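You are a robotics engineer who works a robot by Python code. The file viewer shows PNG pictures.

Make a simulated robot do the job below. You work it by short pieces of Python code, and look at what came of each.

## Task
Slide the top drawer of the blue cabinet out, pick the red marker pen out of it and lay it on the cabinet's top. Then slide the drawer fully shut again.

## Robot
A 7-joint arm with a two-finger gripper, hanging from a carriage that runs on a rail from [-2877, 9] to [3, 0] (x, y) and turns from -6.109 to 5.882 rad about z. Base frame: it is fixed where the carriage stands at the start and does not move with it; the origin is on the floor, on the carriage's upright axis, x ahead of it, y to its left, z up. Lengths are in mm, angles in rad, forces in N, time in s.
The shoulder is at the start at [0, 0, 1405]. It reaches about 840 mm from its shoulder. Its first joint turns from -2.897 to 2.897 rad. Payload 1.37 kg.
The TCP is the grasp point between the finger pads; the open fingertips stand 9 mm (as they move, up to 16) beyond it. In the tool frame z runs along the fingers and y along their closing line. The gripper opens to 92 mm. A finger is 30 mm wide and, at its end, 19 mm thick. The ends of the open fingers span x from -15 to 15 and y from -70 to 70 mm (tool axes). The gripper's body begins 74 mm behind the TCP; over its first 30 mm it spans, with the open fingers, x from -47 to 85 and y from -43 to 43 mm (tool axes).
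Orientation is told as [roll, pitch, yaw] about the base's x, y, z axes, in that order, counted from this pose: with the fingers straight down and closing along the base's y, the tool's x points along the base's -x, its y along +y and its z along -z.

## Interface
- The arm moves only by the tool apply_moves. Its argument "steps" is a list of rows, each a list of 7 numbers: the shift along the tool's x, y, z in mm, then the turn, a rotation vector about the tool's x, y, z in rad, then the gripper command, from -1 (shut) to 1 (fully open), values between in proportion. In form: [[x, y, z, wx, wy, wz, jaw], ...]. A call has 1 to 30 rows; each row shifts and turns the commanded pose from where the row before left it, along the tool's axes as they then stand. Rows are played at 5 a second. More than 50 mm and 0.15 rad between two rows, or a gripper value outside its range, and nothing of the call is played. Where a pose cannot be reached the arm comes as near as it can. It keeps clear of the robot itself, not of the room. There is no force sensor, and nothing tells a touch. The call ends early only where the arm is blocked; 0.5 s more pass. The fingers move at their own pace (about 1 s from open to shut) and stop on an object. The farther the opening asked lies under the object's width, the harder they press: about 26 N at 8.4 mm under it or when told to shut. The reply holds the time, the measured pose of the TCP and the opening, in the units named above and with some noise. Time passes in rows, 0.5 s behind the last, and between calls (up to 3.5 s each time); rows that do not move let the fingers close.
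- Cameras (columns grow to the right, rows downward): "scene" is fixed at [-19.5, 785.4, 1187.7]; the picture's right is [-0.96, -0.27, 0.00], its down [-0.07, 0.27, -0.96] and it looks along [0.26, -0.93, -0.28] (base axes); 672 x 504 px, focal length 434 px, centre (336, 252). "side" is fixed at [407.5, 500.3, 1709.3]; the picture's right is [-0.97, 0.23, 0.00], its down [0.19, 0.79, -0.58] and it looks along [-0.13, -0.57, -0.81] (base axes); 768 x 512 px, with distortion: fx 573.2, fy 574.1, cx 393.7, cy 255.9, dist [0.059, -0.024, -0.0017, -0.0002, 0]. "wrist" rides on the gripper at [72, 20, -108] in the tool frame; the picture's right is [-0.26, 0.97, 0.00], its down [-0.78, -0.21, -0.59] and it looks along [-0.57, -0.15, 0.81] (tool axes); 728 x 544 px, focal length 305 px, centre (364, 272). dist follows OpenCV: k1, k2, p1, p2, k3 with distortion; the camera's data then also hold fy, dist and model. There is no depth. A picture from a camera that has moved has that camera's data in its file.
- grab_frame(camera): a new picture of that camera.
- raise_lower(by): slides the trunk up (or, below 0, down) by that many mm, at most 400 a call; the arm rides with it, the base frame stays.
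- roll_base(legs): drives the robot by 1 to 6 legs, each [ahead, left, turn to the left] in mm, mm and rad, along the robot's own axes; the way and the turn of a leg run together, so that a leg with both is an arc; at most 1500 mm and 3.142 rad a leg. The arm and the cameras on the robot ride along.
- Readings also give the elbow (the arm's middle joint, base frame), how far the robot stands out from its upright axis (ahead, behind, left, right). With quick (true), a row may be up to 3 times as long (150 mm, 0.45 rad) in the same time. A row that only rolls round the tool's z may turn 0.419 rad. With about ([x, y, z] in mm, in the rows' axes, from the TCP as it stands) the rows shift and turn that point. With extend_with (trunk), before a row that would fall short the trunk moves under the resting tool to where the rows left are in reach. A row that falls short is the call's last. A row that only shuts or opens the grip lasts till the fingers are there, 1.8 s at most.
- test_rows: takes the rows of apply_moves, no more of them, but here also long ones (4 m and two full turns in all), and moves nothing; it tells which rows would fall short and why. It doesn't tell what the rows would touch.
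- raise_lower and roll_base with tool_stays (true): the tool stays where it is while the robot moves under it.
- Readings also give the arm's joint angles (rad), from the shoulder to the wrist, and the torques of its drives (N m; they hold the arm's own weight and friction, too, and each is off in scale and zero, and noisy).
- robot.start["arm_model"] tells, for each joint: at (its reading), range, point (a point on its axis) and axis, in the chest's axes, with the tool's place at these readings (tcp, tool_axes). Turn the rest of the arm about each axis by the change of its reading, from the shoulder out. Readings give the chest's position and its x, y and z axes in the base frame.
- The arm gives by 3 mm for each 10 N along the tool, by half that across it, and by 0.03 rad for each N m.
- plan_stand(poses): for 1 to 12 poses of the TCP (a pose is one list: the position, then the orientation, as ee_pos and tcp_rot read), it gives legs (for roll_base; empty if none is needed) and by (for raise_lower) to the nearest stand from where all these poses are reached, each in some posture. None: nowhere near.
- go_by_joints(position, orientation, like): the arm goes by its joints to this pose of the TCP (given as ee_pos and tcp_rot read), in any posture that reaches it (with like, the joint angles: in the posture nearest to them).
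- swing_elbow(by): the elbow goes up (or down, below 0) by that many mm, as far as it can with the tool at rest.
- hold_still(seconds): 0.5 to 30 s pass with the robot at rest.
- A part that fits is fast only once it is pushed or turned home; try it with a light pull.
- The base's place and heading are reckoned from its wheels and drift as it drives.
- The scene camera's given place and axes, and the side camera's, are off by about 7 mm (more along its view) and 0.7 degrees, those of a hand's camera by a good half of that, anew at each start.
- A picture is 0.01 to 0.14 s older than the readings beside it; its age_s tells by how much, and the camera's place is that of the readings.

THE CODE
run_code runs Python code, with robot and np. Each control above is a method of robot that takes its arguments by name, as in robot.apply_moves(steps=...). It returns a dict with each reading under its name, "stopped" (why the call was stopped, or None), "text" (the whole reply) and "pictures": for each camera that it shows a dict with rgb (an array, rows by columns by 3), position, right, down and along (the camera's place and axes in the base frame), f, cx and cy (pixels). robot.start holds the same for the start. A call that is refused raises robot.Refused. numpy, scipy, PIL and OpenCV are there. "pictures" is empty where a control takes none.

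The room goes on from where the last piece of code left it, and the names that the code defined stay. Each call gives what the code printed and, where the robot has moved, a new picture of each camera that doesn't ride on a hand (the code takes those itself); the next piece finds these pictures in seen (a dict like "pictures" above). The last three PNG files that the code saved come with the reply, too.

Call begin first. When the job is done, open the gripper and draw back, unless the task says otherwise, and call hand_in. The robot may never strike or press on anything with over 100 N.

Request:
begin()

```text
The code runs in /workdir/runs/start0.
time_s: 0.0
ee_pos: [288.8, -293.8, 1138.2]
tcp_rot: [-0.001, -0.001, -0.001]
grip_width: 91.7
joint angles: [0.646, -0.185, 1.641, 0.555, 0.0, -2.011, -0.646]
joint torques: [-0.26, 7.18, 15.08, 4.7, -1.04, -0.09, 0.04]
elbow: [101.7, -78.0, 1268.6]
trunk travel left (down, up): [-443.0, 217.0]
robot x, y, heading: [0.5, 1.5, -0.002]
stands out: [377.0, 98.0, 94.0, 365.0]
chest position: [0.3, -0.4, 1405.4]
chest axes: [[1.0, 0.0, 0.0], [0.0, 1.0, 0.0], [0.0, 0.0, 1.0]]
at 0 s; pictures: scene, side
```

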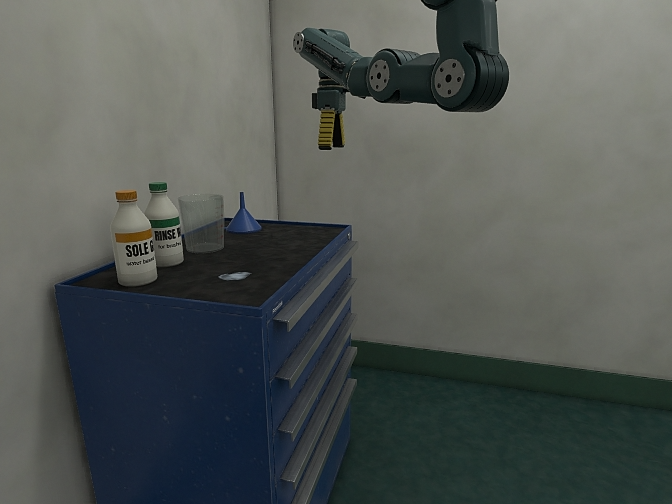

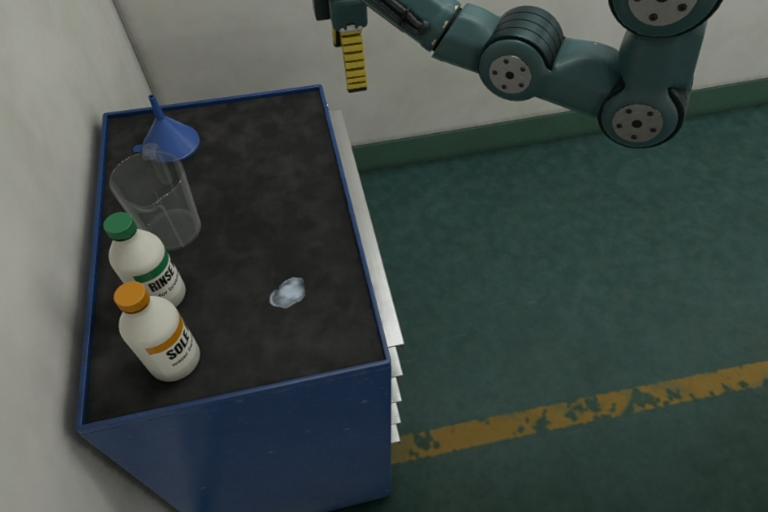

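```python
import numpy as np, cv2
from PIL import Image
s=robot.start
for k,v in s.items():
    if k!='pictures': print(k, v)
for c,p in s['pictures'].items():
    print(c,{k:v for k,v in p.items() if k!='rgb'})
r=robot.grab_frame(camera='wrist')
print(r['text'])
p=r['pictures']['wrist']
print({k:v for k,v in p.items() if k!='rgb'})
Image.fromarray(p['rgb']).save('w.png')
```

```text
stopped None
text time_s: 0.0
ee_pos: [288.8, -293.8, 1138.2]
tcp_rot: [-0.001, -0.001, -0.001]
grip_width: 91.7
joint angles: [0.646, -0.185, 1.641, 0.555, 0.0, -2.011, -0.646]
joint torques: [-0.26, 7.18, 15.08, 4.7, -1.04, -0.09, 0.04]
elbow: [101.7, -78.0, 1268.6]
trunk travel left (down, up): [-443.0, 217.0]
robot x, y, heading: [0.5, 1.5, -0.002]
stands out: [377.0, 98.0, 94.0, 365.0]
chest position: [0.3, -0.4, 1405.4]
chest axes: [[1.0, 0.0, 0.0], [0.0, 1.0, 0.0], [0.0, 0.0, 1.0]]
time_s 0.0
ee_pos [288.8, -293.8, 1138.2]
tcp_rot [-0.001, -0.001, -0.001]
grip_width 91.7
joint angles [0.646, -0.185, 1.641, 0.555, 0.0, -2.011, -0.646]
joint torques [-0.26, 7.18, 15.08, 4.7, -1.04, -0.09, 0.04]
elbow [101.7, -78.0, 1268.6]
trunk travel left (down, up) [-443.0, 217.0]
robot x, y, heading [0.5, 1.5, -0.002]
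stands out [377.0, 98.0, 94.0, 365.0]
chest position [0.3, -0.4, 1405.4]
chest axes [[1.0, 0.0, 0.0], [0.0, 1.0, 0.0], [0.0, 0.0, 1.0]]
arm_model {'at': [0.64595, -0.185, 1.64026, 0.55467, 0.0, -2.0101, -0.64612], 'range': [[-2.86234, 2.86234], [-1.15192, 2.16421], [-0.45379, 1.65806], [0.03491, 2.56563], [-2.86234, 2.86234], [-2.00713, 2.00713], [-3.00197, 3.00197]], 'point': [[0.0, 0.0, 98.3], [0.0, 0.0, 0.0], [-22.9, 17.3, -153.2], [104.0, -78.4, -136.3], [183.2, -138.1, -128.4], [290.0, -294.3, -44.2], [290.0, -294.3, -114.2]], 'axis': [[0.0, 0.0, -1.0], [-0.602, -0.7985, 0.0], [-0.602, -0.7985, 0.0], [-0.602, -0.7985, 0.0], [0.7227, -0.5449, 0.4253], [-0.602, -0.7985, 0.0], [0.0, -0.0001, -1.0]], 'slides': [False, False, False, False, False, False, False], 'tcp': [290.0, -294.3, -267.2], 'tool_axes': [[-1.0, 0.0, 0.0], [0.0, 1.0, -0.0001], [0.0, -0.0001, -1.0]]}
scene {'position': array([ -19.5,  785.4, 1187.7]), 'right': array([-0.9625, -0.2714,  0.    ]), 'down': array([-0.0747,  0.265 , -0.9614]), 'along': array([ 0.2609, -0.9253, -0.2753]), 'f': 433.8, 'cx': 336.0, 'cy': 252.0, 'age_s': 0.053}
wrist {'position': array([ 217.4, -274.1, 1245.1]), 'right': array([ 2.609e-01,  9.654e-01, -4.000e-04]), 'down': array([ 0.7804, -0.2106,  0.5887]), 'along': array([ 0.5682, -0.1538, -0.8084]), 'f': 304.6, 'cx': 364.0, 'cy': 272.0, 'age_s': 0.054}
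side {'position': array([ 407.5,  500.3, 1709.3]), 'right': array([-0.9735,  0.2285,  0.    ]), 'down': array([ 0.186 ,  0.7924, -0.581 ]), 'along': array([-0.1328, -0.5656, -0.8139]), 'f': 573.2, 'cx': 393.7, 'cy': 255.9, 'fy': 574.1, 'dist': array([ 0.059 , -0.024 , -0.0017, -0.0002,  0.    ]), 'model': 'radial', 'age_s': 0.048}
taken
{'position': array([ 217.4, -274.1, 1245.1]), 'right': array([ 2.609e-01,  9.654e-01, -4.000e-04]), 'down': array([ 0.7804, -0.2106,  0.5887]), 'along': array([ 0.5682, -0.1538, -0.8084]), 'f': 304.6, 'cx': 364.0, 'cy': 272.0, 'age_s': 0.054}
at 0 s; pictures: w.png
```

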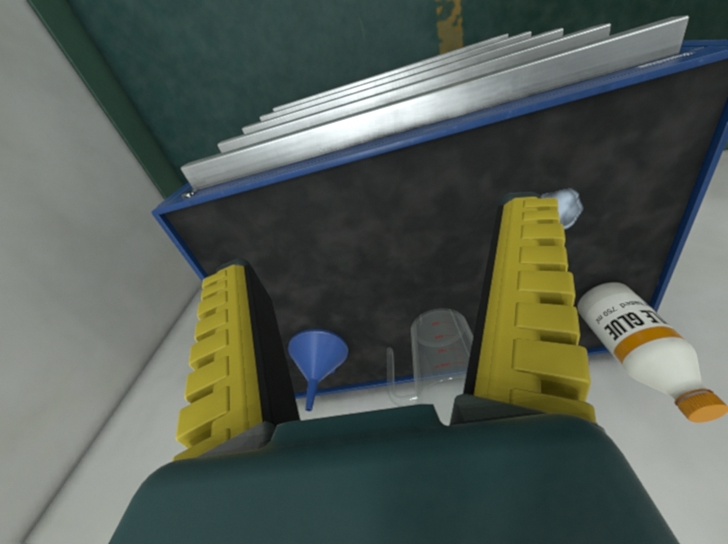

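```python
from scipy.spatial.transform import Rotation as Rot
def save(p,name,box=None,sc=2,grid=None):
    im=p['rgb'] if isinstance(p,dict) else p
    if box is None: box=(0,0,im.shape[1],im.shape[0])
    x0,y0,x1,y1=box
    c=np.ascontiguousarray(im[y0:y1,x0:x1])
    c=cv2.resize(c,None,fx=sc,fy=sc,interpolation=cv2.INTER_CUBIC)
    if grid:
        for x in range((x0//grid+1)*grid,x1,grid):
            X=int((x-x0+0.5)*sc); cv2.line(c,(X,0),(X,8),(255,255,0),1); cv2.putText(c,str(x),(X-12,20),cv2.FONT_HERSHEY_SIMPLEX,0.4,(255,255,0),1)
        for y in range((y0//grid+1)*grid,y1,grid):
            Y=int((y-y0+0.5)*sc); cv2.line(c,(0,Y),(8,Y),(255,255,0),1); cv2.putText(c,str(y),(10,Y+4),cv2.FONT_HERSHEY_SIMPLEX,0.4,(255,255,0),1)
    Image.fromarray(c).save(name)
def ray(p,u,v):
    fx=p['f']; fy=p.get('fy',fx)
    if 'dist' in p:
        K=np.array([[fx,0,p['cx']],[0,fy,p['cy']],[0,0,1]])
        x,y=cv2.undistortPoints(np.array([[[u,v]]],float),K,np.array(p['dist'],float))[0,0]
    else: x=(u-p['cx'])/fx; y=(v-p['cy'])/fy
    d=np.array(p['along'])+x*np.array(p['right'])+y*np.array(p['down'])
    return np.array(p['position'],float), d/np.linalg.norm(d)
def proj(p,P):
    d=np.array(P,float)-p['position']
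    x=d@p['right'];y=d@p['down'];z=d@p['along']
    fx=p['f']; fy=p.get('fy',fx)
    if 'dist' in p:
        K=np.array([[fx,0,p['cx']],[0,fy,p['cy']],[0,0,1]])
        return cv2.projectPoints(np.array([[x,y,z]]),np.zeros(3),np.zeros(3),K,np.array(p['dist'],float))[0][0,0]
    return np.array([p['cx']+fx*x/z,p['cy']+fy*y/z])
def tri(*obs):
    A=np.zeros((3,3));b=np.zeros(3);rs=[]
    for p,u,v in obs:
        o,d=ray(p,u,v); M=np.eye(3)-np.outer(d,d); A+=M;b+=M@o; rs.append((o,M))
    P=np.linalg.solve(A,b)
    return P.round(1),[round(float(np.linalg.norm(M@(P-o))),1) for o,M in rs]
def onz(p,u,v,z):
    o,d=ray(p,u,v); return (o+d*(z-o[2])/d[2]).round(1)
S0=s['pictures']['scene'];D0=s['pictures']['side'];W0=p
save(S0,'a.png',(200,200,400,400),5,20)
save(D0,'b.png',(280,60,440,460),3,20)
save(W0,'c.png',(130,0,728,300),2,40)
```

```text
at 0 s; pictures: a.png, b.png, c.png
```

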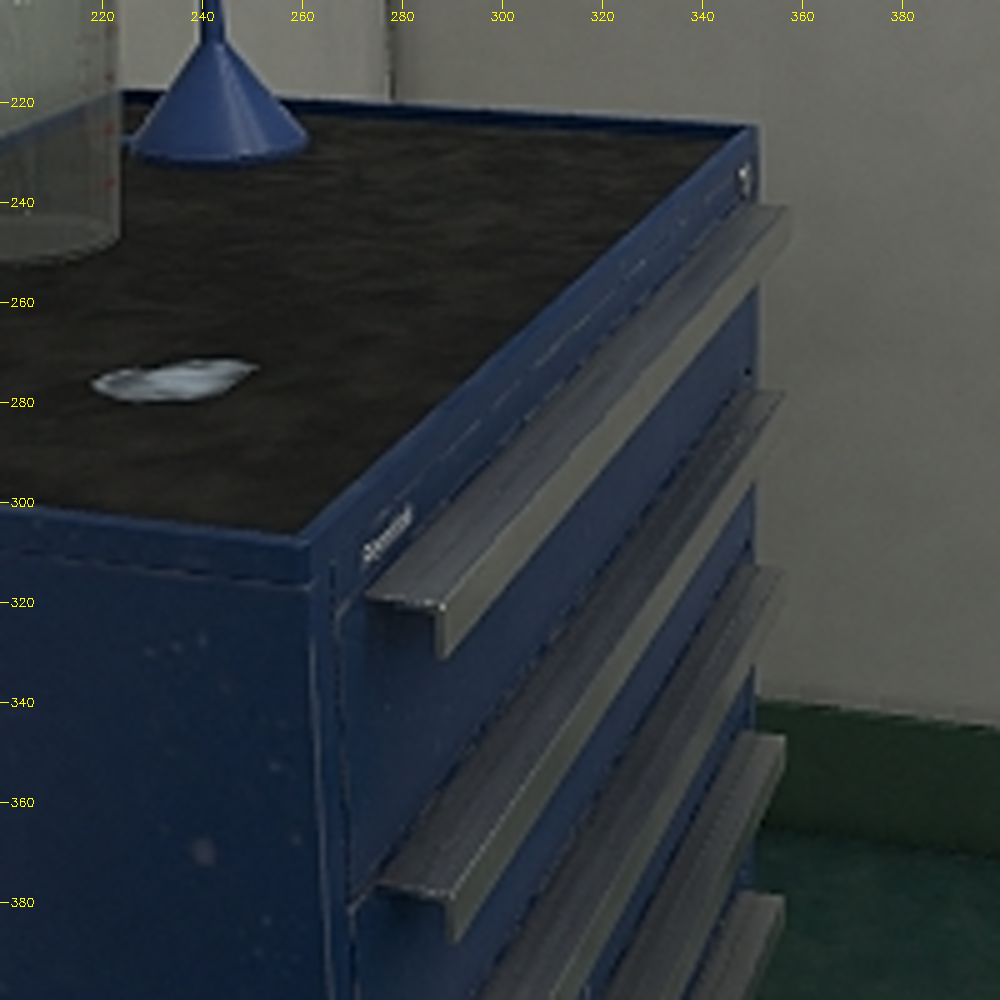

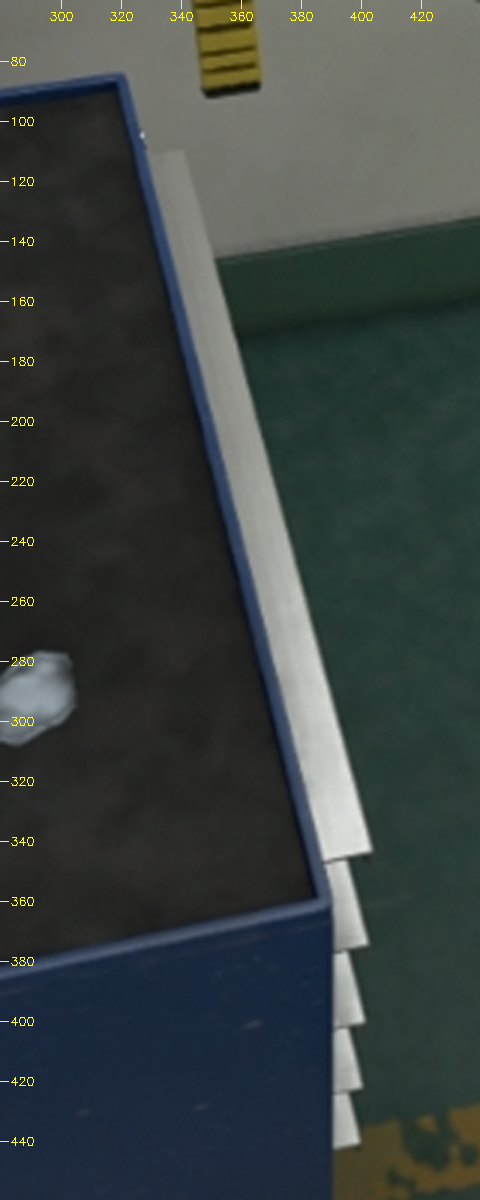

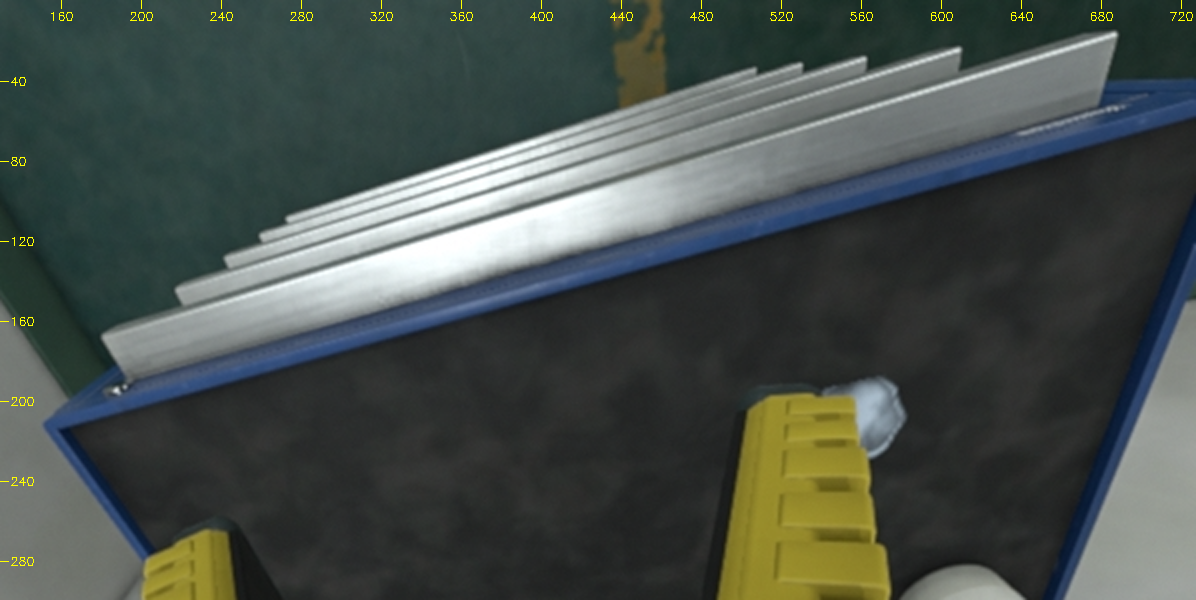

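```python
print('top front far',tri((S0,351,224.5),(D0,321,84.5),(W0,152,212)))
print('top front near',tri((S0,261.5,307.5),(D0,390,360)))
print('top back near',tri((S0,55,285),(D0,77,430)))
print('handle top outer near',tri((S0,288.5,321),(D0,404,343.5),(W0,688,17)))
print('handle top outer far',tri((S0,358,241),(D0,341.5,110),(W0,181,168)))
print('handle2 outer near',tri((S0,290.5,379),(D0,402.5,374.5),(W0,610,24)))
print('handle3 outer near',tri((D0,401,400.5),(W0,562.5,28.5)))
print('handle root near',tri((S0,273,319),(W0,680,53)))
print('spot',tri((S0,235,276),(D0,288,292)))
print('funnel tip',tri((S0,241.5,192),(D0,152,96),(W0,309,409)))
print('orange cap',tri((S0,126,192),(D0,131,294),(W0,708,411)))
```

```text
top front far (array([ 316.3, -586.9,  874.3]), [4.2, 7.7, 5.7])
top front near (array([318.8, 108.8, 866.1]), [4.4, 4.4])
top back near (array([792.2, 112.7, 866. ]), [0.8, 0.8])
handle top outer near (array([282.5,  65.6, 823.8]), [3.5, 5.6, 2.8])
handle top outer far (array([ 281.5, -542.9,  831.4]), [3.7, 7.2, 5.2])
handle2 outer near (array([282.4,  65.5, 695.7]), [3.4, 6.5, 3.8])
handle3 outer near (array([284.2,  67.5, 563.5]), [6.0, 6.0])
handle root near (array([311.9,  65.4, 826.5]), [0.2, 0.2])
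spot (array([463.4, -60.1, 858.4]), [2.9, 2.9])
funnel tip (array([ 652.3, -480.8,  981.3]), [7.3, 3.3, 6.6])
orange cap (array([ 653.5,   26.3, 1054.9]), [2.8, 0.4, 2.8])
at 0 s; pictures: none, as the robot has not moved
```

```python
from scipy.optimize import least_squares
AM=s['arm_model']; AT=np.array(AM['at']); PT=np.array(AM['point']); AX=np.array(AM['axis']); RG=np.array(AM['range'])
R0=np.diag([-1.,1,-1])
def rpy2R(r): return Rot.from_euler('xyz',r).as_matrix()@R0
def R2rpy(R): return Rot.from_matrix(R@R0.T).as_euler('xyz')
def fk(q,chest=np.zeros(3),C=np.eye(3)):
    R=np.eye(3);t=np.zeros(3);pts=[]
    for i in range(7):
        pts.append(R@PT[i]+t)
        Ri=Rot.from_rotvec(AX[i]/np.linalg.norm(AX[i])*(q[i]-AT[i])).as_matrix()
        t=R@(PT[i]-Ri@PT[i])+t; R=R@Ri
    P=R@np.array(AM['tcp'])+t
    return C@P+chest, C@R@np.array(AM['tool_axes']).T, np.array([C@x+chest for x in pts])
def ik(P,R,chest,q0=None,n=30,C=np.eye(3)):
    out=[];rng=np.random.default_rng(0)
    mid=RG.mean(1);hw=(RG[:,1]-RG[:,0])/2
    for k in range(n):
        qi=np.array(q0) if (k==0 and q0 is not None) else rng.uniform(RG[:,0],RG[:,1])
        qi=np.clip(qi,RG[:,0]+1e-3,RG[:,1]-1e-3)
        def f(q):
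            p_,R_,_=fk(q,chest,C)
            return np.r_[(p_-P),300*Rot.from_matrix(R_@R.T).as_rotvec(),0.5*((q-mid)/hw)**3]
        r=least_squares(f,qi,bounds=(RG[:,0],RG[:,1]),max_nfev=60)
        if np.linalg.norm(r.fun[:6])<1:
            if not any(np.abs(r.x-o).max()<0.2 for o in out): out.append(r.x)
    return out
def Rzy(z,y):
    z=np.array(z,float);z/=np.linalg.norm(z);y=np.array(y,float);y-=z*(y@z);y/=np.linalg.norm(y)
    return np.c_[np.cross(y,z),y,z]
np.set_printoptions(precision=3,suppress=True,linewidth=160)
Ra=Rzy([1,0,0],[0,0,1]); Rb=Rzy([1,0,0],[0,0,-1])
print(R2rpy(Ra),R2rpy(Rb))
for ch in ([-400,0,1200],[-400,0,1100],[-500,0,1100]):
  for P in ([292,-238,815],[150,-238,815],[-20,-238,815]):
    print(ch,P)
    for q in ik(np.array(P,float),Ra,np.array(ch,float),n=8):
        print('   ',q, fk(q,np.array(ch,float))[2][[2,3]].round().ravel())
```

```text
[ 1.571  0.    -1.571] [-1.571  0.     1.571]
[-400, 0, 1200] [292, -238, 815]
[-400, 0, 1200] [150, -238, 815]
    [ 0.542  0.176  0.334  0.616 -0.951  0.687  2.396] [-377.  -14. 1047. -285.  -69.  928.]
[-400, 0, 1200] [-20, -238, 815]
    [ 0.913 -0.52   0.949  0.635 -1.212  1.007  2.53 ] [-447.   61. 1065. -388.  -15.  938.]
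[-400, 0, 1100] [292, -238, 815]
    [ 0.395  0.811 -0.027  0.427 -0.871  0.528  2.369] [-296.  -44.  993. -171.  -96.  907.]
[-400, 0, 1100] [150, -238, 815]
    [ 0.574 -0.149  0.996  0.465 -1.195  0.624  2.689] [-419.   13.  946. -302.  -63.  869.]
[-400, 0, 1100] [-20, -238, 815]
    [ 0.953 -0.728  1.179  0.885 -1.407  0.972  2.857] [-460.   85.  984. -402.    3.  859.]
[-500, 0, 1100] [292, -238, 815]
[-500, 0, 1100] [150, -238, 815]
    [ 0.449  0.442  0.35   0.511 -1.069  0.518  2.578] [-440.  -29.  959. -318.  -88.  875.]
[-500, 0, 1100] [-20, -238, 815]
    [ 0.696 -0.454  1.195  0.568 -1.27   0.736  2.745] [-553.   44.  960. -452.  -40.  869.]
at 0 s; pictures: none, as the robot has not moved
```

```python
def show(r):
    print({k:r[k] for k in ('stopped','time_s','ee_pos','tcp_rot','grip_width','joint angles','joint torques','elbow','chest position','robot x, y, heading') if k in r})
last=None
def wrist(name='w.png',sc=1.5,grid=40,box=None):
    p=robot.grab_frame(camera='wrist')['pictures']['wrist']
    if name: save(p,name,box,sc,grid)
    return p
r=robot.roll_base(legs=[[-370,0,0]]); print(r['text']); last=r
W1=wrist()
```

```text
time_s: 2.5
ee_pos: [-74.2, -292.5, 1138.0]
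tcp_rot: [0.001, -0.001, 0.006]
grip_width: 91.7
joint angles: [0.646, -0.185, 1.641, 0.555, 0.0, -2.011, -0.646]
joint torques: [-0.41, 7.26, 14.83, 4.68, -1.1, -0.1, 0.0]
elbow: [-265.8, -77.6, 1267.5]
trunk travel left (down, up): [-443.0, 217.0]
robot x, y, heading: [-365.0, 2.0, 0.01]
stands out: [377.0, 98.0, 94.0, 365.0]
chest position: [-365.1, -0.3, 1403.9]
chest axes: [[1.0, 0.0054, 0.0], [-0.0054, 1.0, 0.0], [0.0, 0.0, 1.0]]
at 2 s; pictures: scene, side, w.png
```

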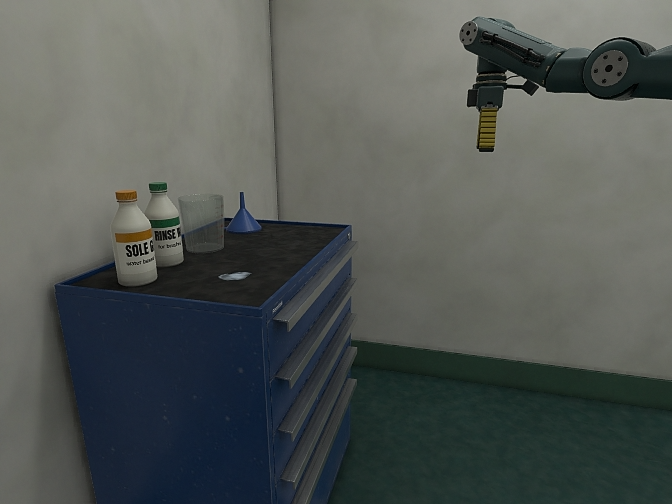

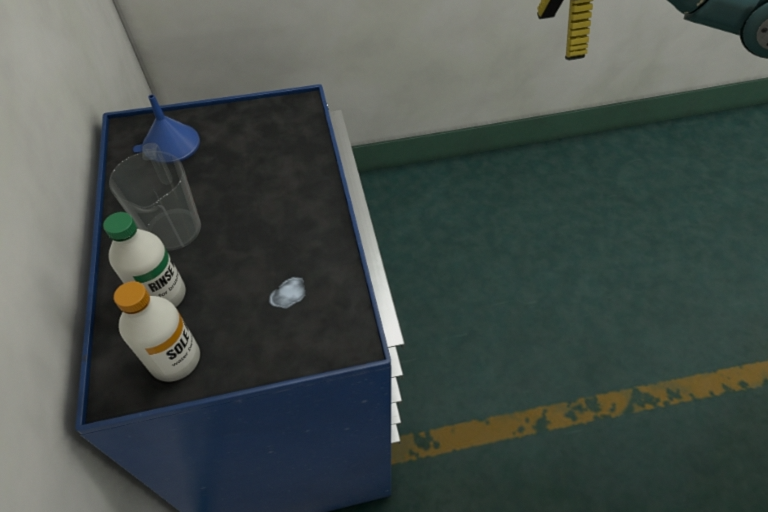

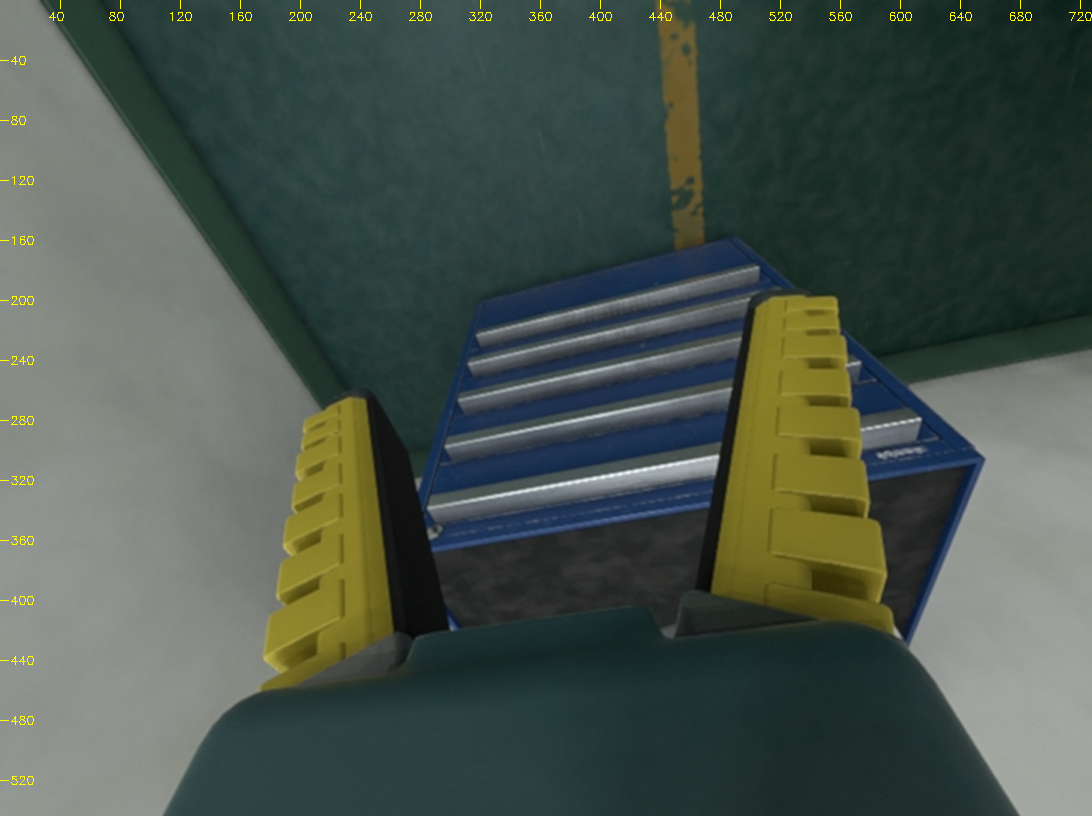

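```python
ch=np.array(last['chest position'])
qs=ik(np.array([80,-238,1120.]),Rb,ch,q0=[0.6,-0.2,1.0,0.5,-1.2,0.7,-0.5],n=6)
for q in qs: print(q)
r=robot.go_by_joints(position=[80,-238,1120],orientation=list(R2rpy(Rb)),like=list(qs[0])); show(r)
r=robot.raise_lower(by=-300); show(r); last=r
W2=wrist()
```

```text
[ 0.806 -0.305  0.606  1.194 -1.499  0.808 -0.104]
[ 0.753 -0.212  0.328  1.823  1.205 -0.822 -2.629]
[ 0.815 -0.17   0.333  1.382 -1.547  0.815 -0.035]
{'stopped': None, 'time_s': 6.4, 'ee_pos': [79.1, -237.6, 1120.2], 'tcp_rot': [-1.57, 0.0, 1.572], 'grip_width': 91.7, 'joint angles': [0.791, -0.522, 1.094, 0.784, -1.361, 0.808, -0.302], 'joint torques': [0.08, 5.09, 13.8, 5.19, 0.86, 0.67, -0.04], 'elbow': [-342.1, -25.0, 1160.2], 'chest position': [-366.2, 0.3, 1406.2], 'robot x, y, heading': [-362.4, -1.9, 0.008]}
{'stopped': None, 'time_s': 10.5, 'ee_pos': [79.4, -238.3, 821.6], 'tcp_rot': [-1.57, 0.0, 1.572], 'grip_width': 91.7, 'joint angles': [0.789, -0.511, 1.073, 0.801, -1.367, 0.806, -0.293], 'joint torques': [0.21, 5.2, 13.92, 5.42, 0.83, 0.61, 0.01], 'elbow': [-341.6, -24.2, 860.3], 'chest position': [-365.6, 0.9, 1104.9], 'robot x, y, heading': [-362.4, -1.9, 0.008]}
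at 10 s; pictures: scene, side, w.png
```

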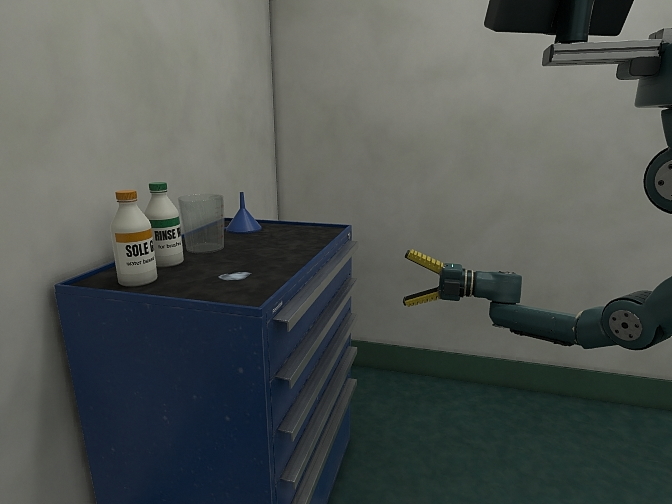

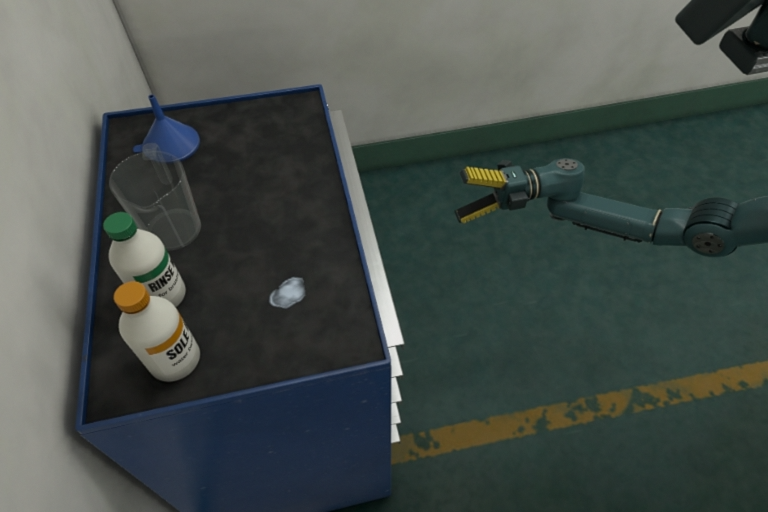

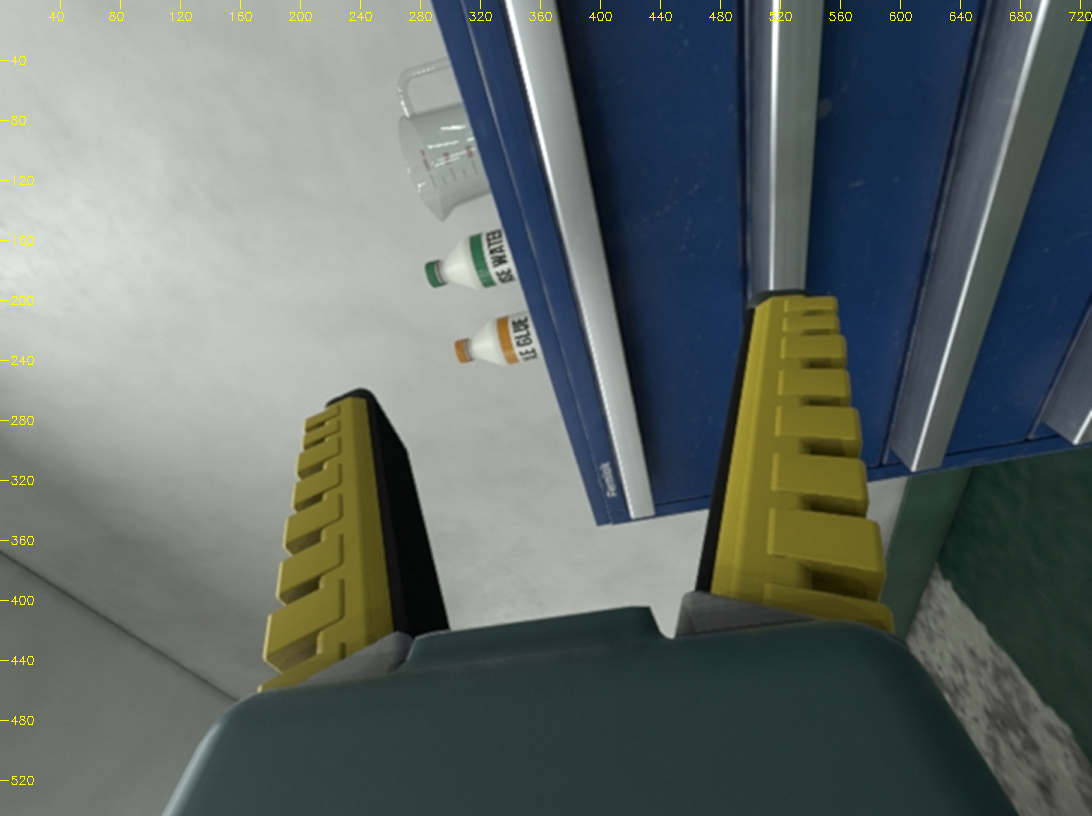

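```python
JAW=1.0
def cur():
    return np.array(last['ee_pos'],float), rpy2R(last['tcp_rot'])
def rows_to(P0,Ra_,P1,Rb_,jaw,step=30,astep=0.1):
    rv=Rot.from_matrix(Ra_.T@Rb_).as_rotvec()
    n=int(max(1,np.ceil(np.linalg.norm(P1-P0)/step),np.ceil(np.linalg.norm(rv)/astep)))
    rows=[];R=Ra_.copy()
    for i in range(n):
        d=R.T@((P1-P0)/n); rows.append([*map(float,d),*map(float,rv/n),float(jaw)]); R=R@Rot.from_rotvec(rv/n).as_matrix()
    return rows
CMD=[np.array([79.4,-238.3,821.6]),Rb.copy()]
def move(P=None,R=None,jaw=None,step=30,astep=0.1,test=False,frm='meas',hold=0,**kw):
    global last,JAW
    P0,R0_=cur() if frm=='meas' else CMD
    P=P0 if P is None else np.array(P,float); R=R0_ if R is None else R
    j=JAW if jaw is None else jaw
    rows=rows_to(P0,R0_,P,R,j,step,astep)+[[0,0,0,0,0,0,float(j)]]*hold
    if test:
        print(robot.test_rows(steps=rows[:30])['text']); return
    JAW=j
    for i in range(0,len(rows),30):
        r=robot.apply_moves(steps=rows[i:i+30],**kw); last=r
        if r['stopped']: print(r['text']); break
    CMD[0]=P;CMD[1]=R
    show(r); return r
r=move([190,-238,815],Rb); print(r['text'])
W3=wrist(sc=2)
```

```text
{'stopped': None, 'time_s': 11.7, 'ee_pos': [191.4, -238.4, 812.8], 'tcp_rot': [-1.573, 0.002, 1.574], 'grip_width': 91.7, 'joint angles': [0.574, -0.063, 0.827, 0.557, -1.204, 0.618, -0.442], 'joint torques': [0.28, 8.19, 15.43, 5.79, 0.42, 0.65, 0.01], 'elbow': [-261.9, -67.9, 862.6], 'chest position': [-365.7, 0.9, 1105.2], 'robot x, y, heading': [-362.4, -1.9, 0.008]}
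time_s: 11.7
ee_pos: [191.4, -238.4, 812.8]
tcp_rot: [-1.573, 0.002, 1.574]
grip_width: 91.7
joint angles: [0.574, -0.063, 0.827, 0.557, -1.204, 0.618, -0.442]
joint torques: [0.28, 8.19, 15.43, 5.79, 0.42, 0.65, 0.01]
elbow: [-261.9, -67.9, 862.6]
joints allow a turn about the tool's z of: [3.665, -2.793]
trunk travel left (down, up): [-143.0, 517.0]
robot x, y, heading: [-362.4, -1.9, 0.008]
stands out: [569.0, 94.0, 94.0, 340.0]
chest position: [-365.7, 0.9, 1105.2]
chest axes: [[1.0, 0.0054, -0.0001], [-0.0054, 1.0, 0.0], [0.0001, 0.0, 1.0]]
at 12 s; pictures: scene, side, w.png
```

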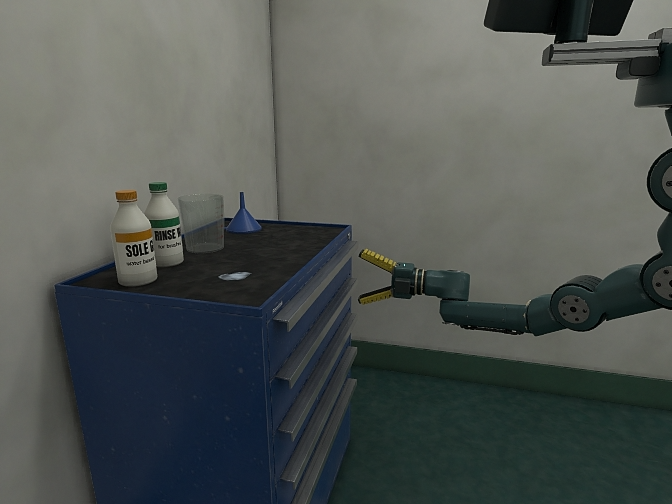

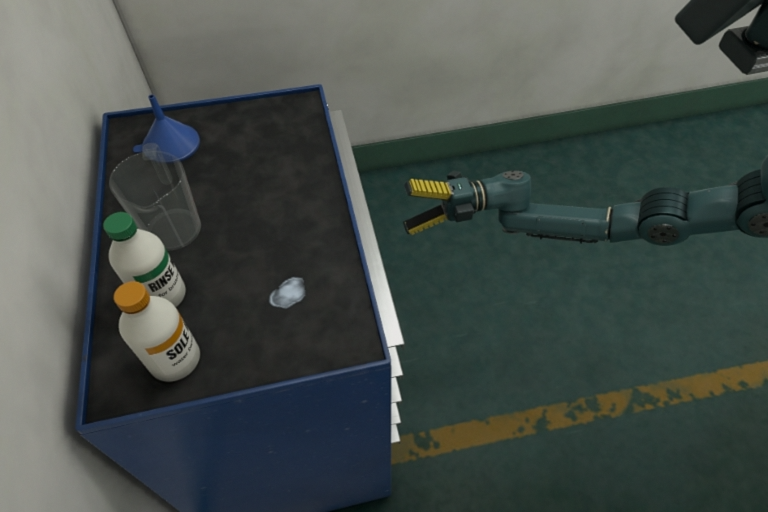

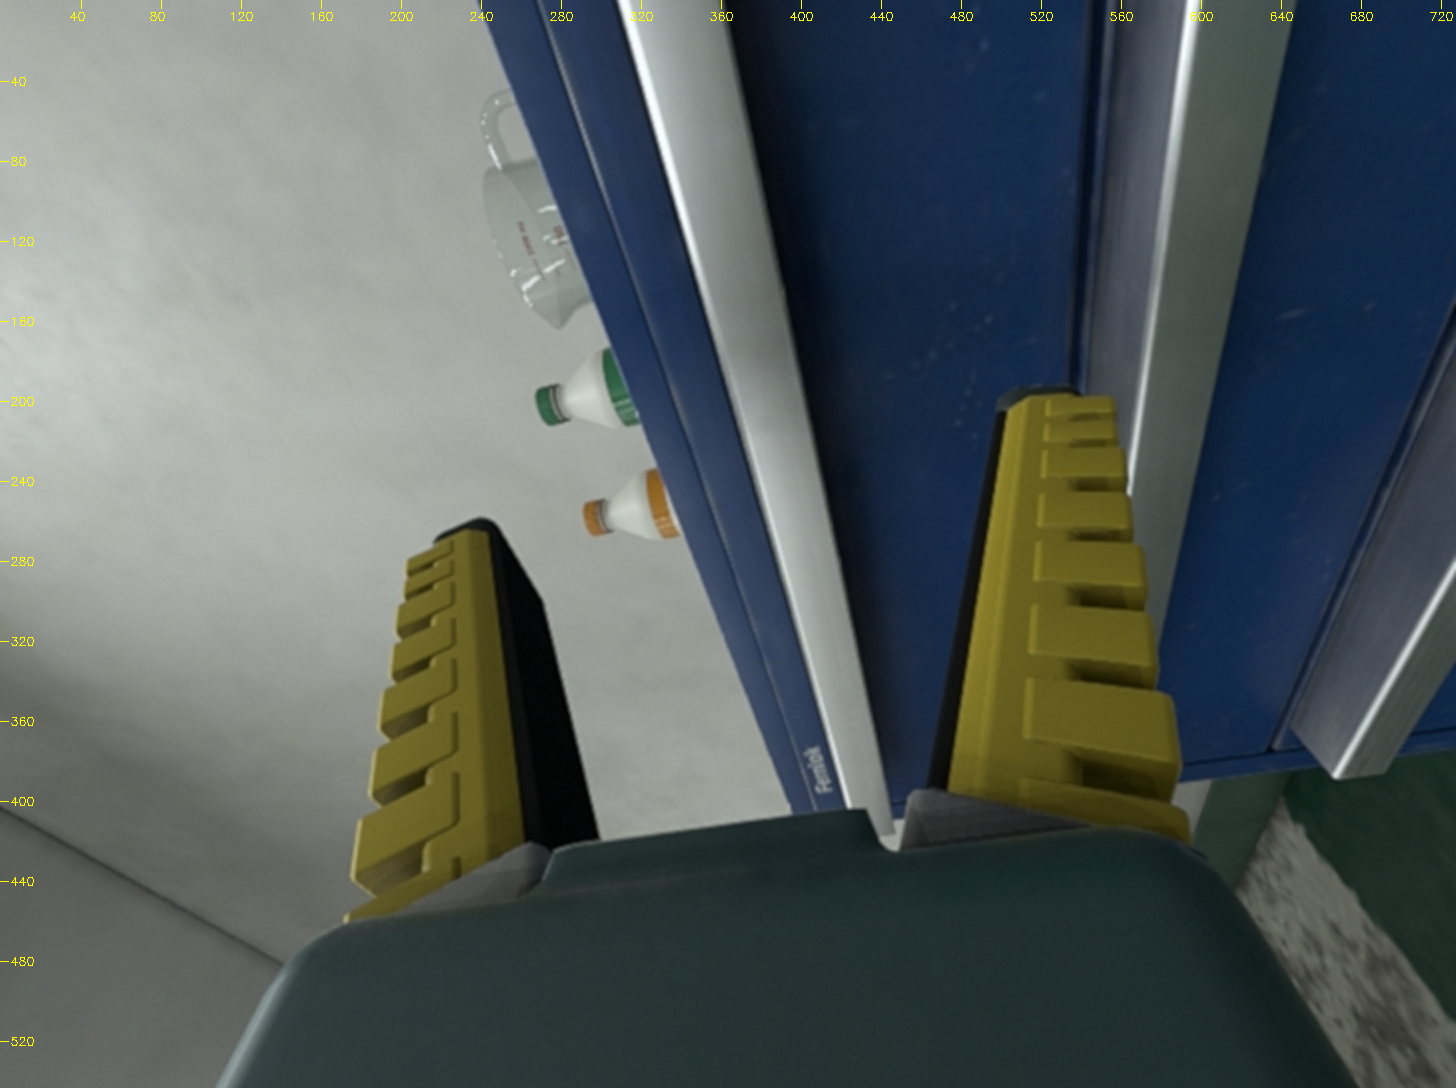

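```python
def onx(p,u,v,x):
    o,d=ray(p,u,v); return (o+d*(x-o[0])/d[0]).round(1)
def trixz(*obs):
    A=np.zeros((2,2));b=np.zeros(2);rs=[]
    for p,u,v in obs:
        o,d=ray(p,u,v); o=o[[0,2]];d=d[[0,2]];d/=np.linalg.norm(d);M=np.eye(2)-np.outer(d,d);A+=M;b+=M@o;rs.append((o,M))
    P=np.linalg.solve(A,b); return P.round(1),[round(float(np.linalg.norm(M@(P-o))),1) for o,M in rs]
for nm,p,pts in [('W3 top',W3,[(310,0),(365,195),(422,400)]),('W3 bot',W3,[(361,0),(402,200),(446,415)]),('W2 top',W2,[(337,0),(420,345)]),('W2 bot',W2,[(370,0),(436,344)]),('W3 h2top',W3,[(594,0),(565,240),(468*0+564,250)]),('W3 h2bot',W3,[(648,0),(586,330)])]:
    print(nm,[onx(p,u,v,282) for u,v in pts])
print('h top',trixz((W3,365,195),(W2,378,170),(W0,440,91),(W1,440,309)))
print('h2 top',trixz((W3,578,130),(W2,515,100),(W0,400,83)))
print('h2 end',tri((W2,607,313),(W0,610,24)))
print('h3 end', tri((W3,667,388),(W2,607,313)))
print(W3['position'],W2['position'])
save(W3,'a.png',(500,0,728,400),3,20)
save(W2,'b.png',(300,150,728,400),3,20)
```

```text
W3 top [array([ 282. , -335.1,  813.8]), array([ 282. , -233.2,  813.6]), array([282. ,  23.1, 814.1])]
W3 bot [array([ 282. , -328.7,  790. ]), array([ 282. , -223.2,  790.2]), array([282. ,  63.4, 790.9])]
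W2 top [array([ 282. , -344.9,  813.3]), array([282. ,  62.8, 813.6])]
W2 bot [array([ 282. , -338.3,  789.1]), array([282. ,  66.8, 789.8])]
W3 h2top [array([ 282. , -299.5,  681.6]), array([ 282. , -160.9,  679.5]), array([ 282. , -151.7,  679.2])]
W3 h2bot [array([ 282. , -292.7,  656.4]), array([282. , -53. , 649.5])]
h top (array([280.9, 813.5]), [0.0, 0.2, 0.3, 0.4])
h2 top (array([272.2, 685.7]), [0.7, 0.6, 0.1])
h2 end (array([313.2, 143.2, 524.8]), [29.6, 29.6])
h3 end (array([272.9,  52.8, 559.4]), [0.2, 0.2])
[  86.1 -310.3  793.7] [ -27.1 -310.   801. ]
at 12 s; pictures: a.png, b.png
```

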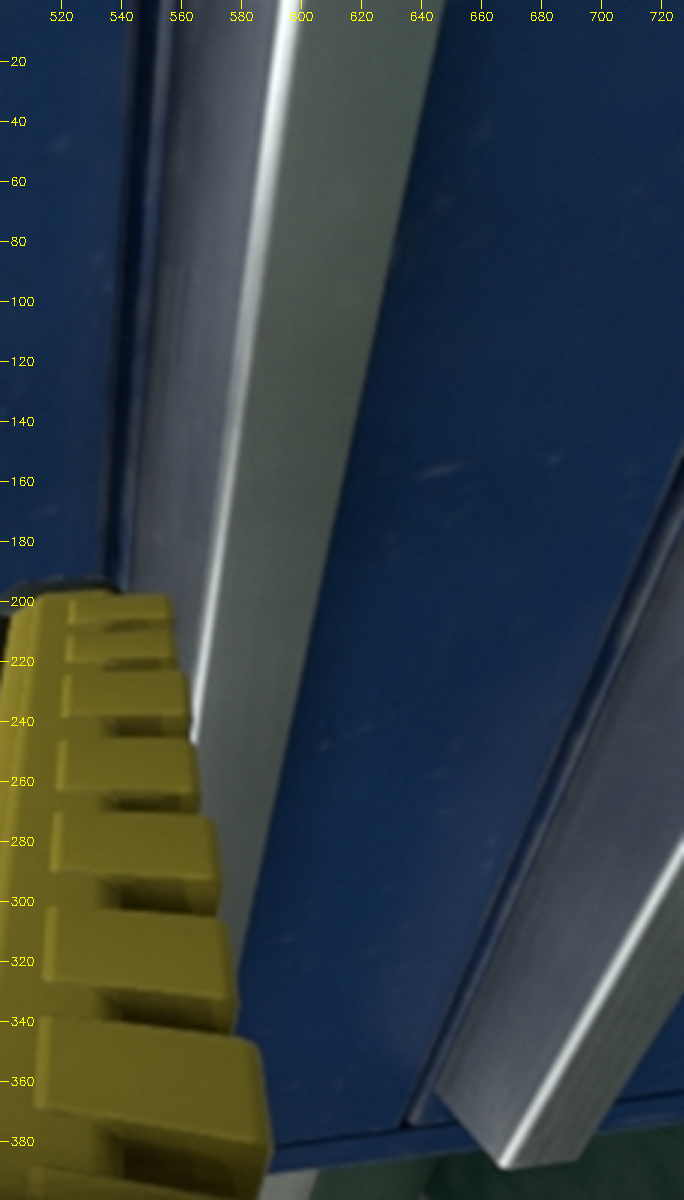

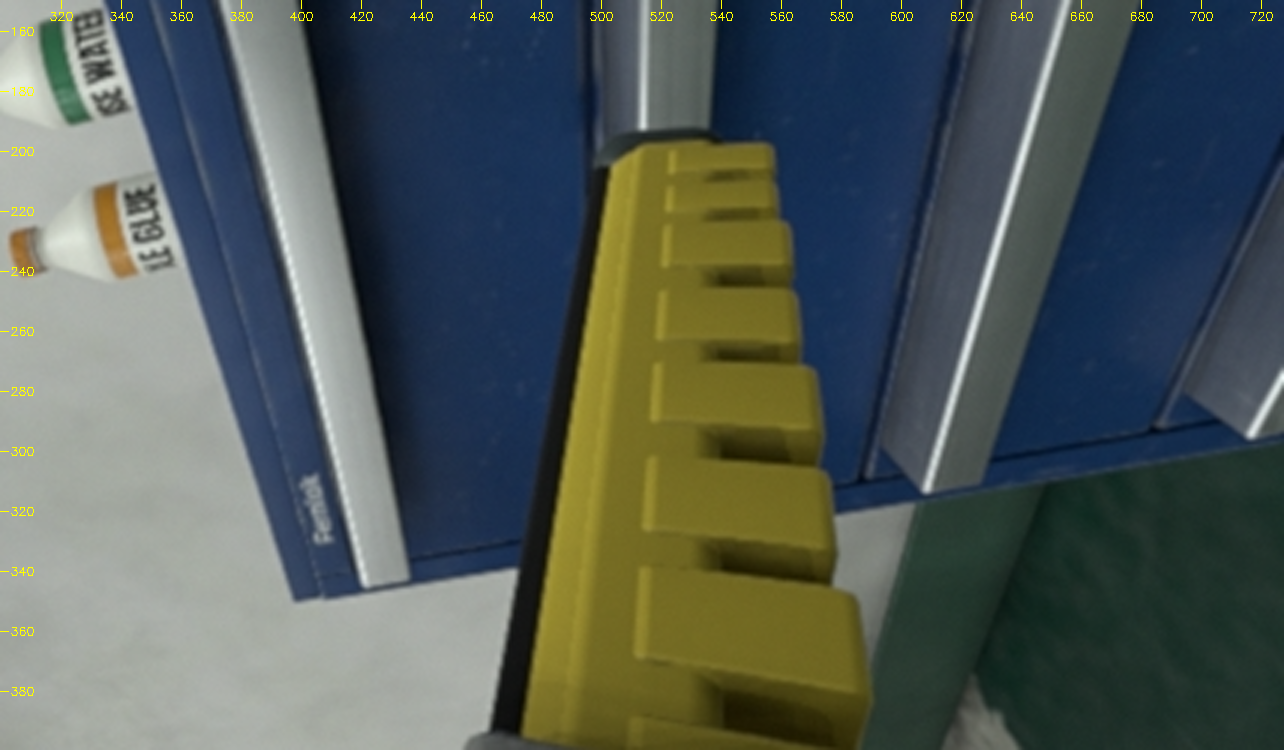

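```python
def sheet(items,name,half=20,sc=6,cols=5):
    tiles=[]
    for lab,p,u,v in items:
        im=cv2.copyMakeBorder(p['rgb'],60,60,60,60,cv2.BORDER_CONSTANT)
        M=np.array([[sc,0,(half-(u+60))*sc],[0,sc,(half-(v+60))*sc]],float)
        t=cv2.warpAffine(im,M,(2*half*sc,2*half*sc),flags=cv2.INTER_CUBIC)
        t=np.clip(255*(t/255.)**0.7,0,255).astype(np.uint8)
        c=half*sc
        for a,b in (((c-14,c),(c-5,c)),((c+5,c),(c+14,c)),((c,c-14),(c,c-5)),((c,c+5),(c,c+14))): cv2.line(t,a,b,(255,0,0),1)
        cv2.putText(t,lab,(3,12),cv2.FONT_HERSHEY_SIMPLEX,0.45,(255,255,0),1)
        tiles.append(t)
    while len(tiles)%cols: tiles.append(np.zeros_like(tiles[0]))
    Image.fromarray(np.vstack([np.hstack(tiles[i:i+cols]) for i in range(0,len(tiles),cols)])).save(name)
V=dict(S0=S0,D0=D0,W0=W0,W1=W1,W2=W2,W3=W3)
OBS={'A':dict(S0=(261.5,307.5),D0=(390,360),W1=(656,305),W2=(397.5,349.5)),
'B':dict(S0=(351,224.5),D0=(321,84.5),W0=(152,212)),
'H1n':dict(S0=(288.5,321),D0=(404,343.5),W0=(688,17),W1=(613,279),W2=(420.5,345.5)),
'H1f':dict(S0=(358,241),D0=(341.5,110),W0=(181,168),W1=(285,339)),
'H2n':dict(S0=(290.5,379),D0=(402.5,374.5),W0=(610,24),W1=(573,245)),
'H2f':dict(S0=(356.5,277.5),W0=(217.5,144),W1=(297,298)),
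'H3n':dict(S0=(292,432),D0=(401,400.5),W0=(562.5,28.5),W2=(608.5,314),W3=(667.5,388.5)),
'H4n':dict(S0=(294,481),D0=(400,422.5),W0=(530.5,32),W2=(716,296)),
'ocap':dict(S0=(126,191.5),D0=(131,294),W2=(304,234),W3=(293,258)),
'gcap':dict(S0=(157.5,184),D0=(118.5,223),W2=(284,183),W3=(268,202)),
'ftip':dict(S0=(241.5,192),D0=(152,96),W0=(309,409)),
}
it=[(k+' '+c,V[c],*uv) for k,o in OBS.items() for c,uv in o.items()]
sheet(it[:25],'a.png',half=16,sc=6);sheet(it[25:],'b.png',half=16,sc=6)
```

```text
at 12 s; pictures: a.png, b.png
```

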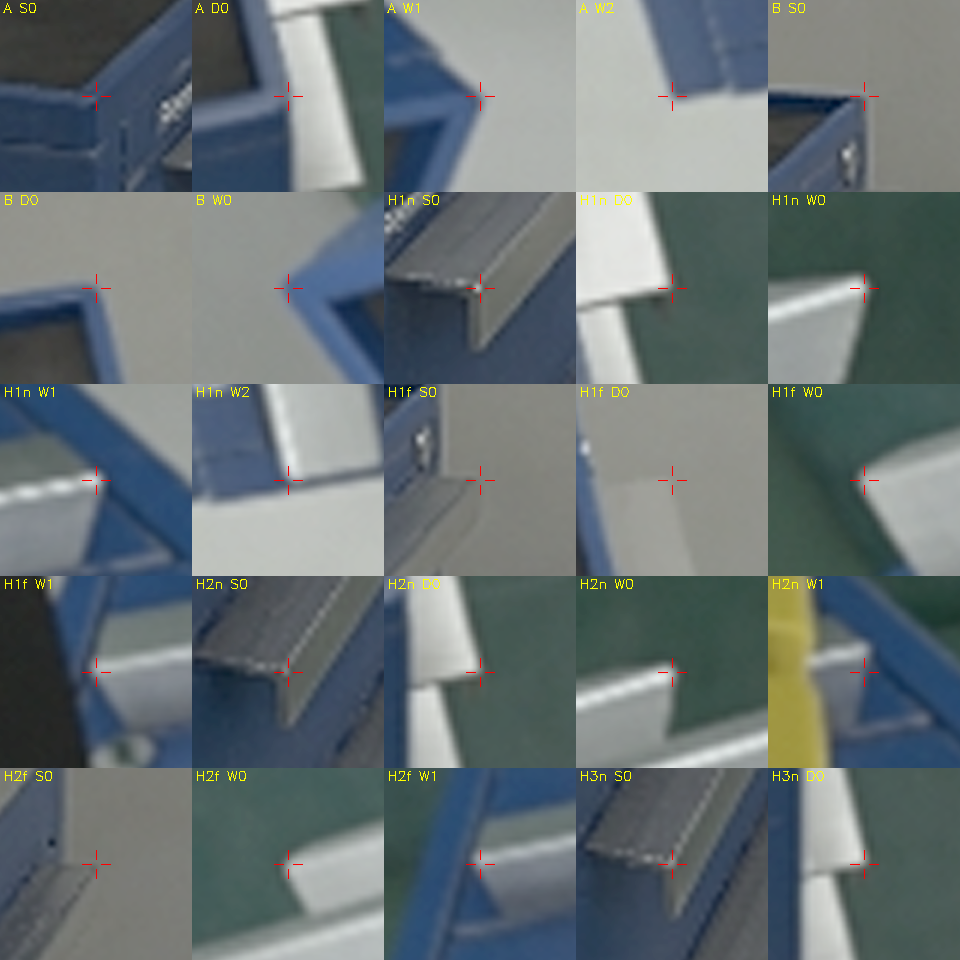

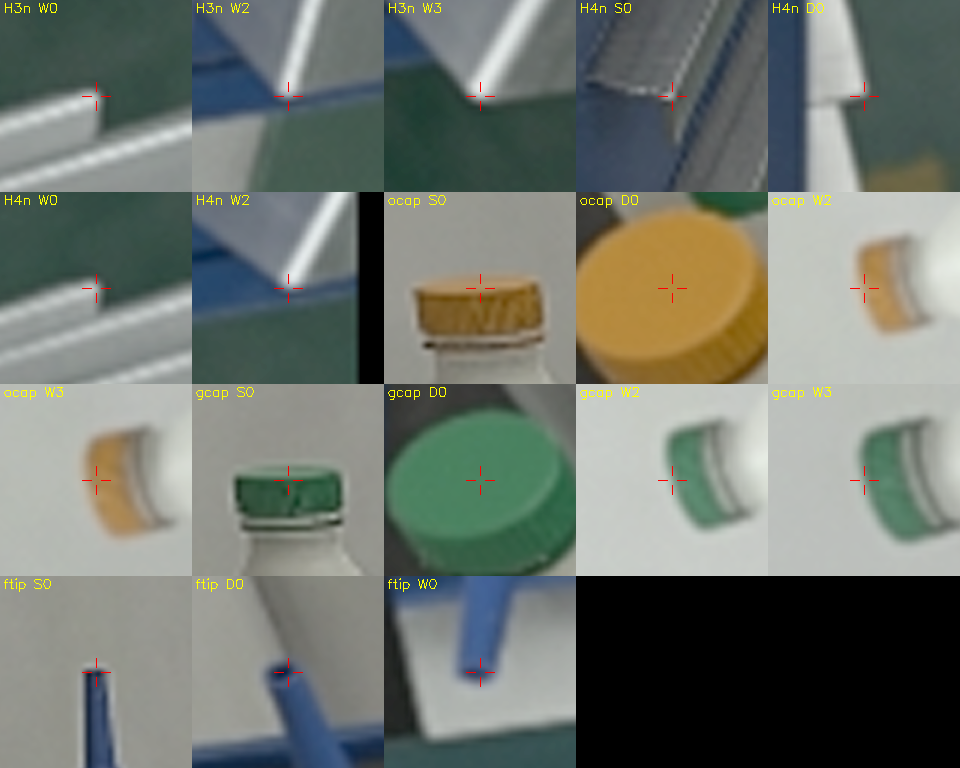

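```python
OBS['H2n']['W1']=(573,241.5);OBS['H1f']['W1']=(285,337.7);OBS['H1f']['S0']=(357.5,241)
OBS['ocap']=dict(S0=(126,191),D0=(130,293.5),W2=(305,233.5),W3=(294,258))
OBS['gcap']=dict(S0=(157.5,183),D0=(117.5,221.7),W2=(286,182.5),W3=(270.5,202))
OBS['ftip']=dict(S0=(241.5,192),D0=(151,96),W0=(308.5,409))
def corr(p,c):
    q=dict(p);B=np.c_[p['right'],p['down'],p['along']]
    q['position']=np.array(p['position'])+B@c[:3]; B2=B@Rot.from_rotvec(c[3:6]).as_matrix()
    q['right'],q['down'],q['along']=B2.T
    return q
def BA():
    names=list(OBS); P0=np.array([tri(*[(V[c],*uv) for c,uv in OBS[k].items()])[0] for k in names])
    ws=[c for c in V if c[0]=='W']
    def f(x):
        cs={'S':x[0:6],'D':x[6:12],'W':x[12:18]}
        e=x[18:18+6*len(ws)].reshape(-1,6)
        P=x[18+6*len(ws):].reshape(-1,3); res=[]
        cam={c:corr(V[c],cs[c[0]]+(e[ws.index(c)] if c in ws else 0)) for c in V}
        for k,Pk in zip(names,P):
            for c,uv in OBS[k].items(): res+=list((proj(cam[c],Pk)-uv)/0.7)
        res+=list(x[0:6]/[5,5,8,.009,.009,.009])+list(x[6:12]/[5,5,8,.009,.009,.009])+list(x[12:18]/[3,3,4,.005,.005,.005])
        res+=list((e/[1,1,1,.002,.002,.002]).ravel())
        return np.array(res)
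    r=least_squares(f,np.r_[np.zeros(18+6*len(ws)),P0.ravel()],x_scale='jac',loss='soft_l1')
    x=r.x; print('cost',r.cost,len(r.fun)); print(x[:18].reshape(3,6))
    cov=np.linalg.inv(r.jac.T@r.jac); sd=np.sqrt(np.diag(cov))[18+6*len(ws):].reshape(-1,3)
    PP=dict(zip(names,x[18+6*len(ws):].reshape(-1,3)))
    for k,s_ in zip(names,sd): print(k,PP[k].round(1),s_.round(1))
    return {'S':x[0:6],'D':x[6:12],'W':x[12:18]},PP
CC,PP=BA()
W3c=corr(W3,CC['W']);W2c=corr(W2,CC['W']);S0c=corr(S0,CC['S']);D0c=corr(D0,CC['D']);W0c=corr(W0,CC['W']);W1c=corr(W1,CC['W'])
xh=PP['H1n'][0]
print('top',onx(W3c,365,195,xh),'bot',onx(W3c,402,200,xh))
print('root',tri((S0c,273,319),(W0c,680,53)), 'h3 root',tri((W3c,645,362),(W2c,593,297),(S0c,277.5,429)))
```

```text
cost 9.286443651091638 128
[[-3.038  0.775  2.354 -0.01   0.004  0.003]
 [-0.723 -2.392 -3.85   0.002  0.005 -0.007]
 [-2.563 -1.538  4.678 -0.006 -0.002 -0.005]]
A [315.9 106.5 858.6] [2.6 3.  2.6]
B [ 317.6 -604.9  859. ] [3.9 3.9 5.2]
H1n [281.1  61.2 815.7] [2.6 2.8 2.5]
H1f [ 282.  -559.1  815.8] [3.7 3.  4.5]
H2n [281.1  61.4 686.3] [2.7 3.1 2.9]
H2f [ 282.1 -557.2  690.5] [3.8 3.2 4.9]
H3n [281.2  62.  557. ] [2.8 3.3 3.1]
H4n [281.7  62.1 428. ] [2.9 3.5 3.7]
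ocap [ 655.5   20.1 1049.1] [3.3 3.2 3. ]
gcap [ 675.9 -109.8 1050. ] [3.4 3.2 3. ]
ftip [ 656.3 -490.   972.2] [4.4 3.3 3.9]
top [ 281.1 -233.5  816.9] bot [ 281.1 -223.8  794.1]
root (array([313.6,  62.9, 816.5]), [0.7, 0.7]) h3 root (array([315.3,  61.1, 557.2]), [0.8, 1.0, 0.3])
at 12 s; pictures: none, as the robot has not moved
```

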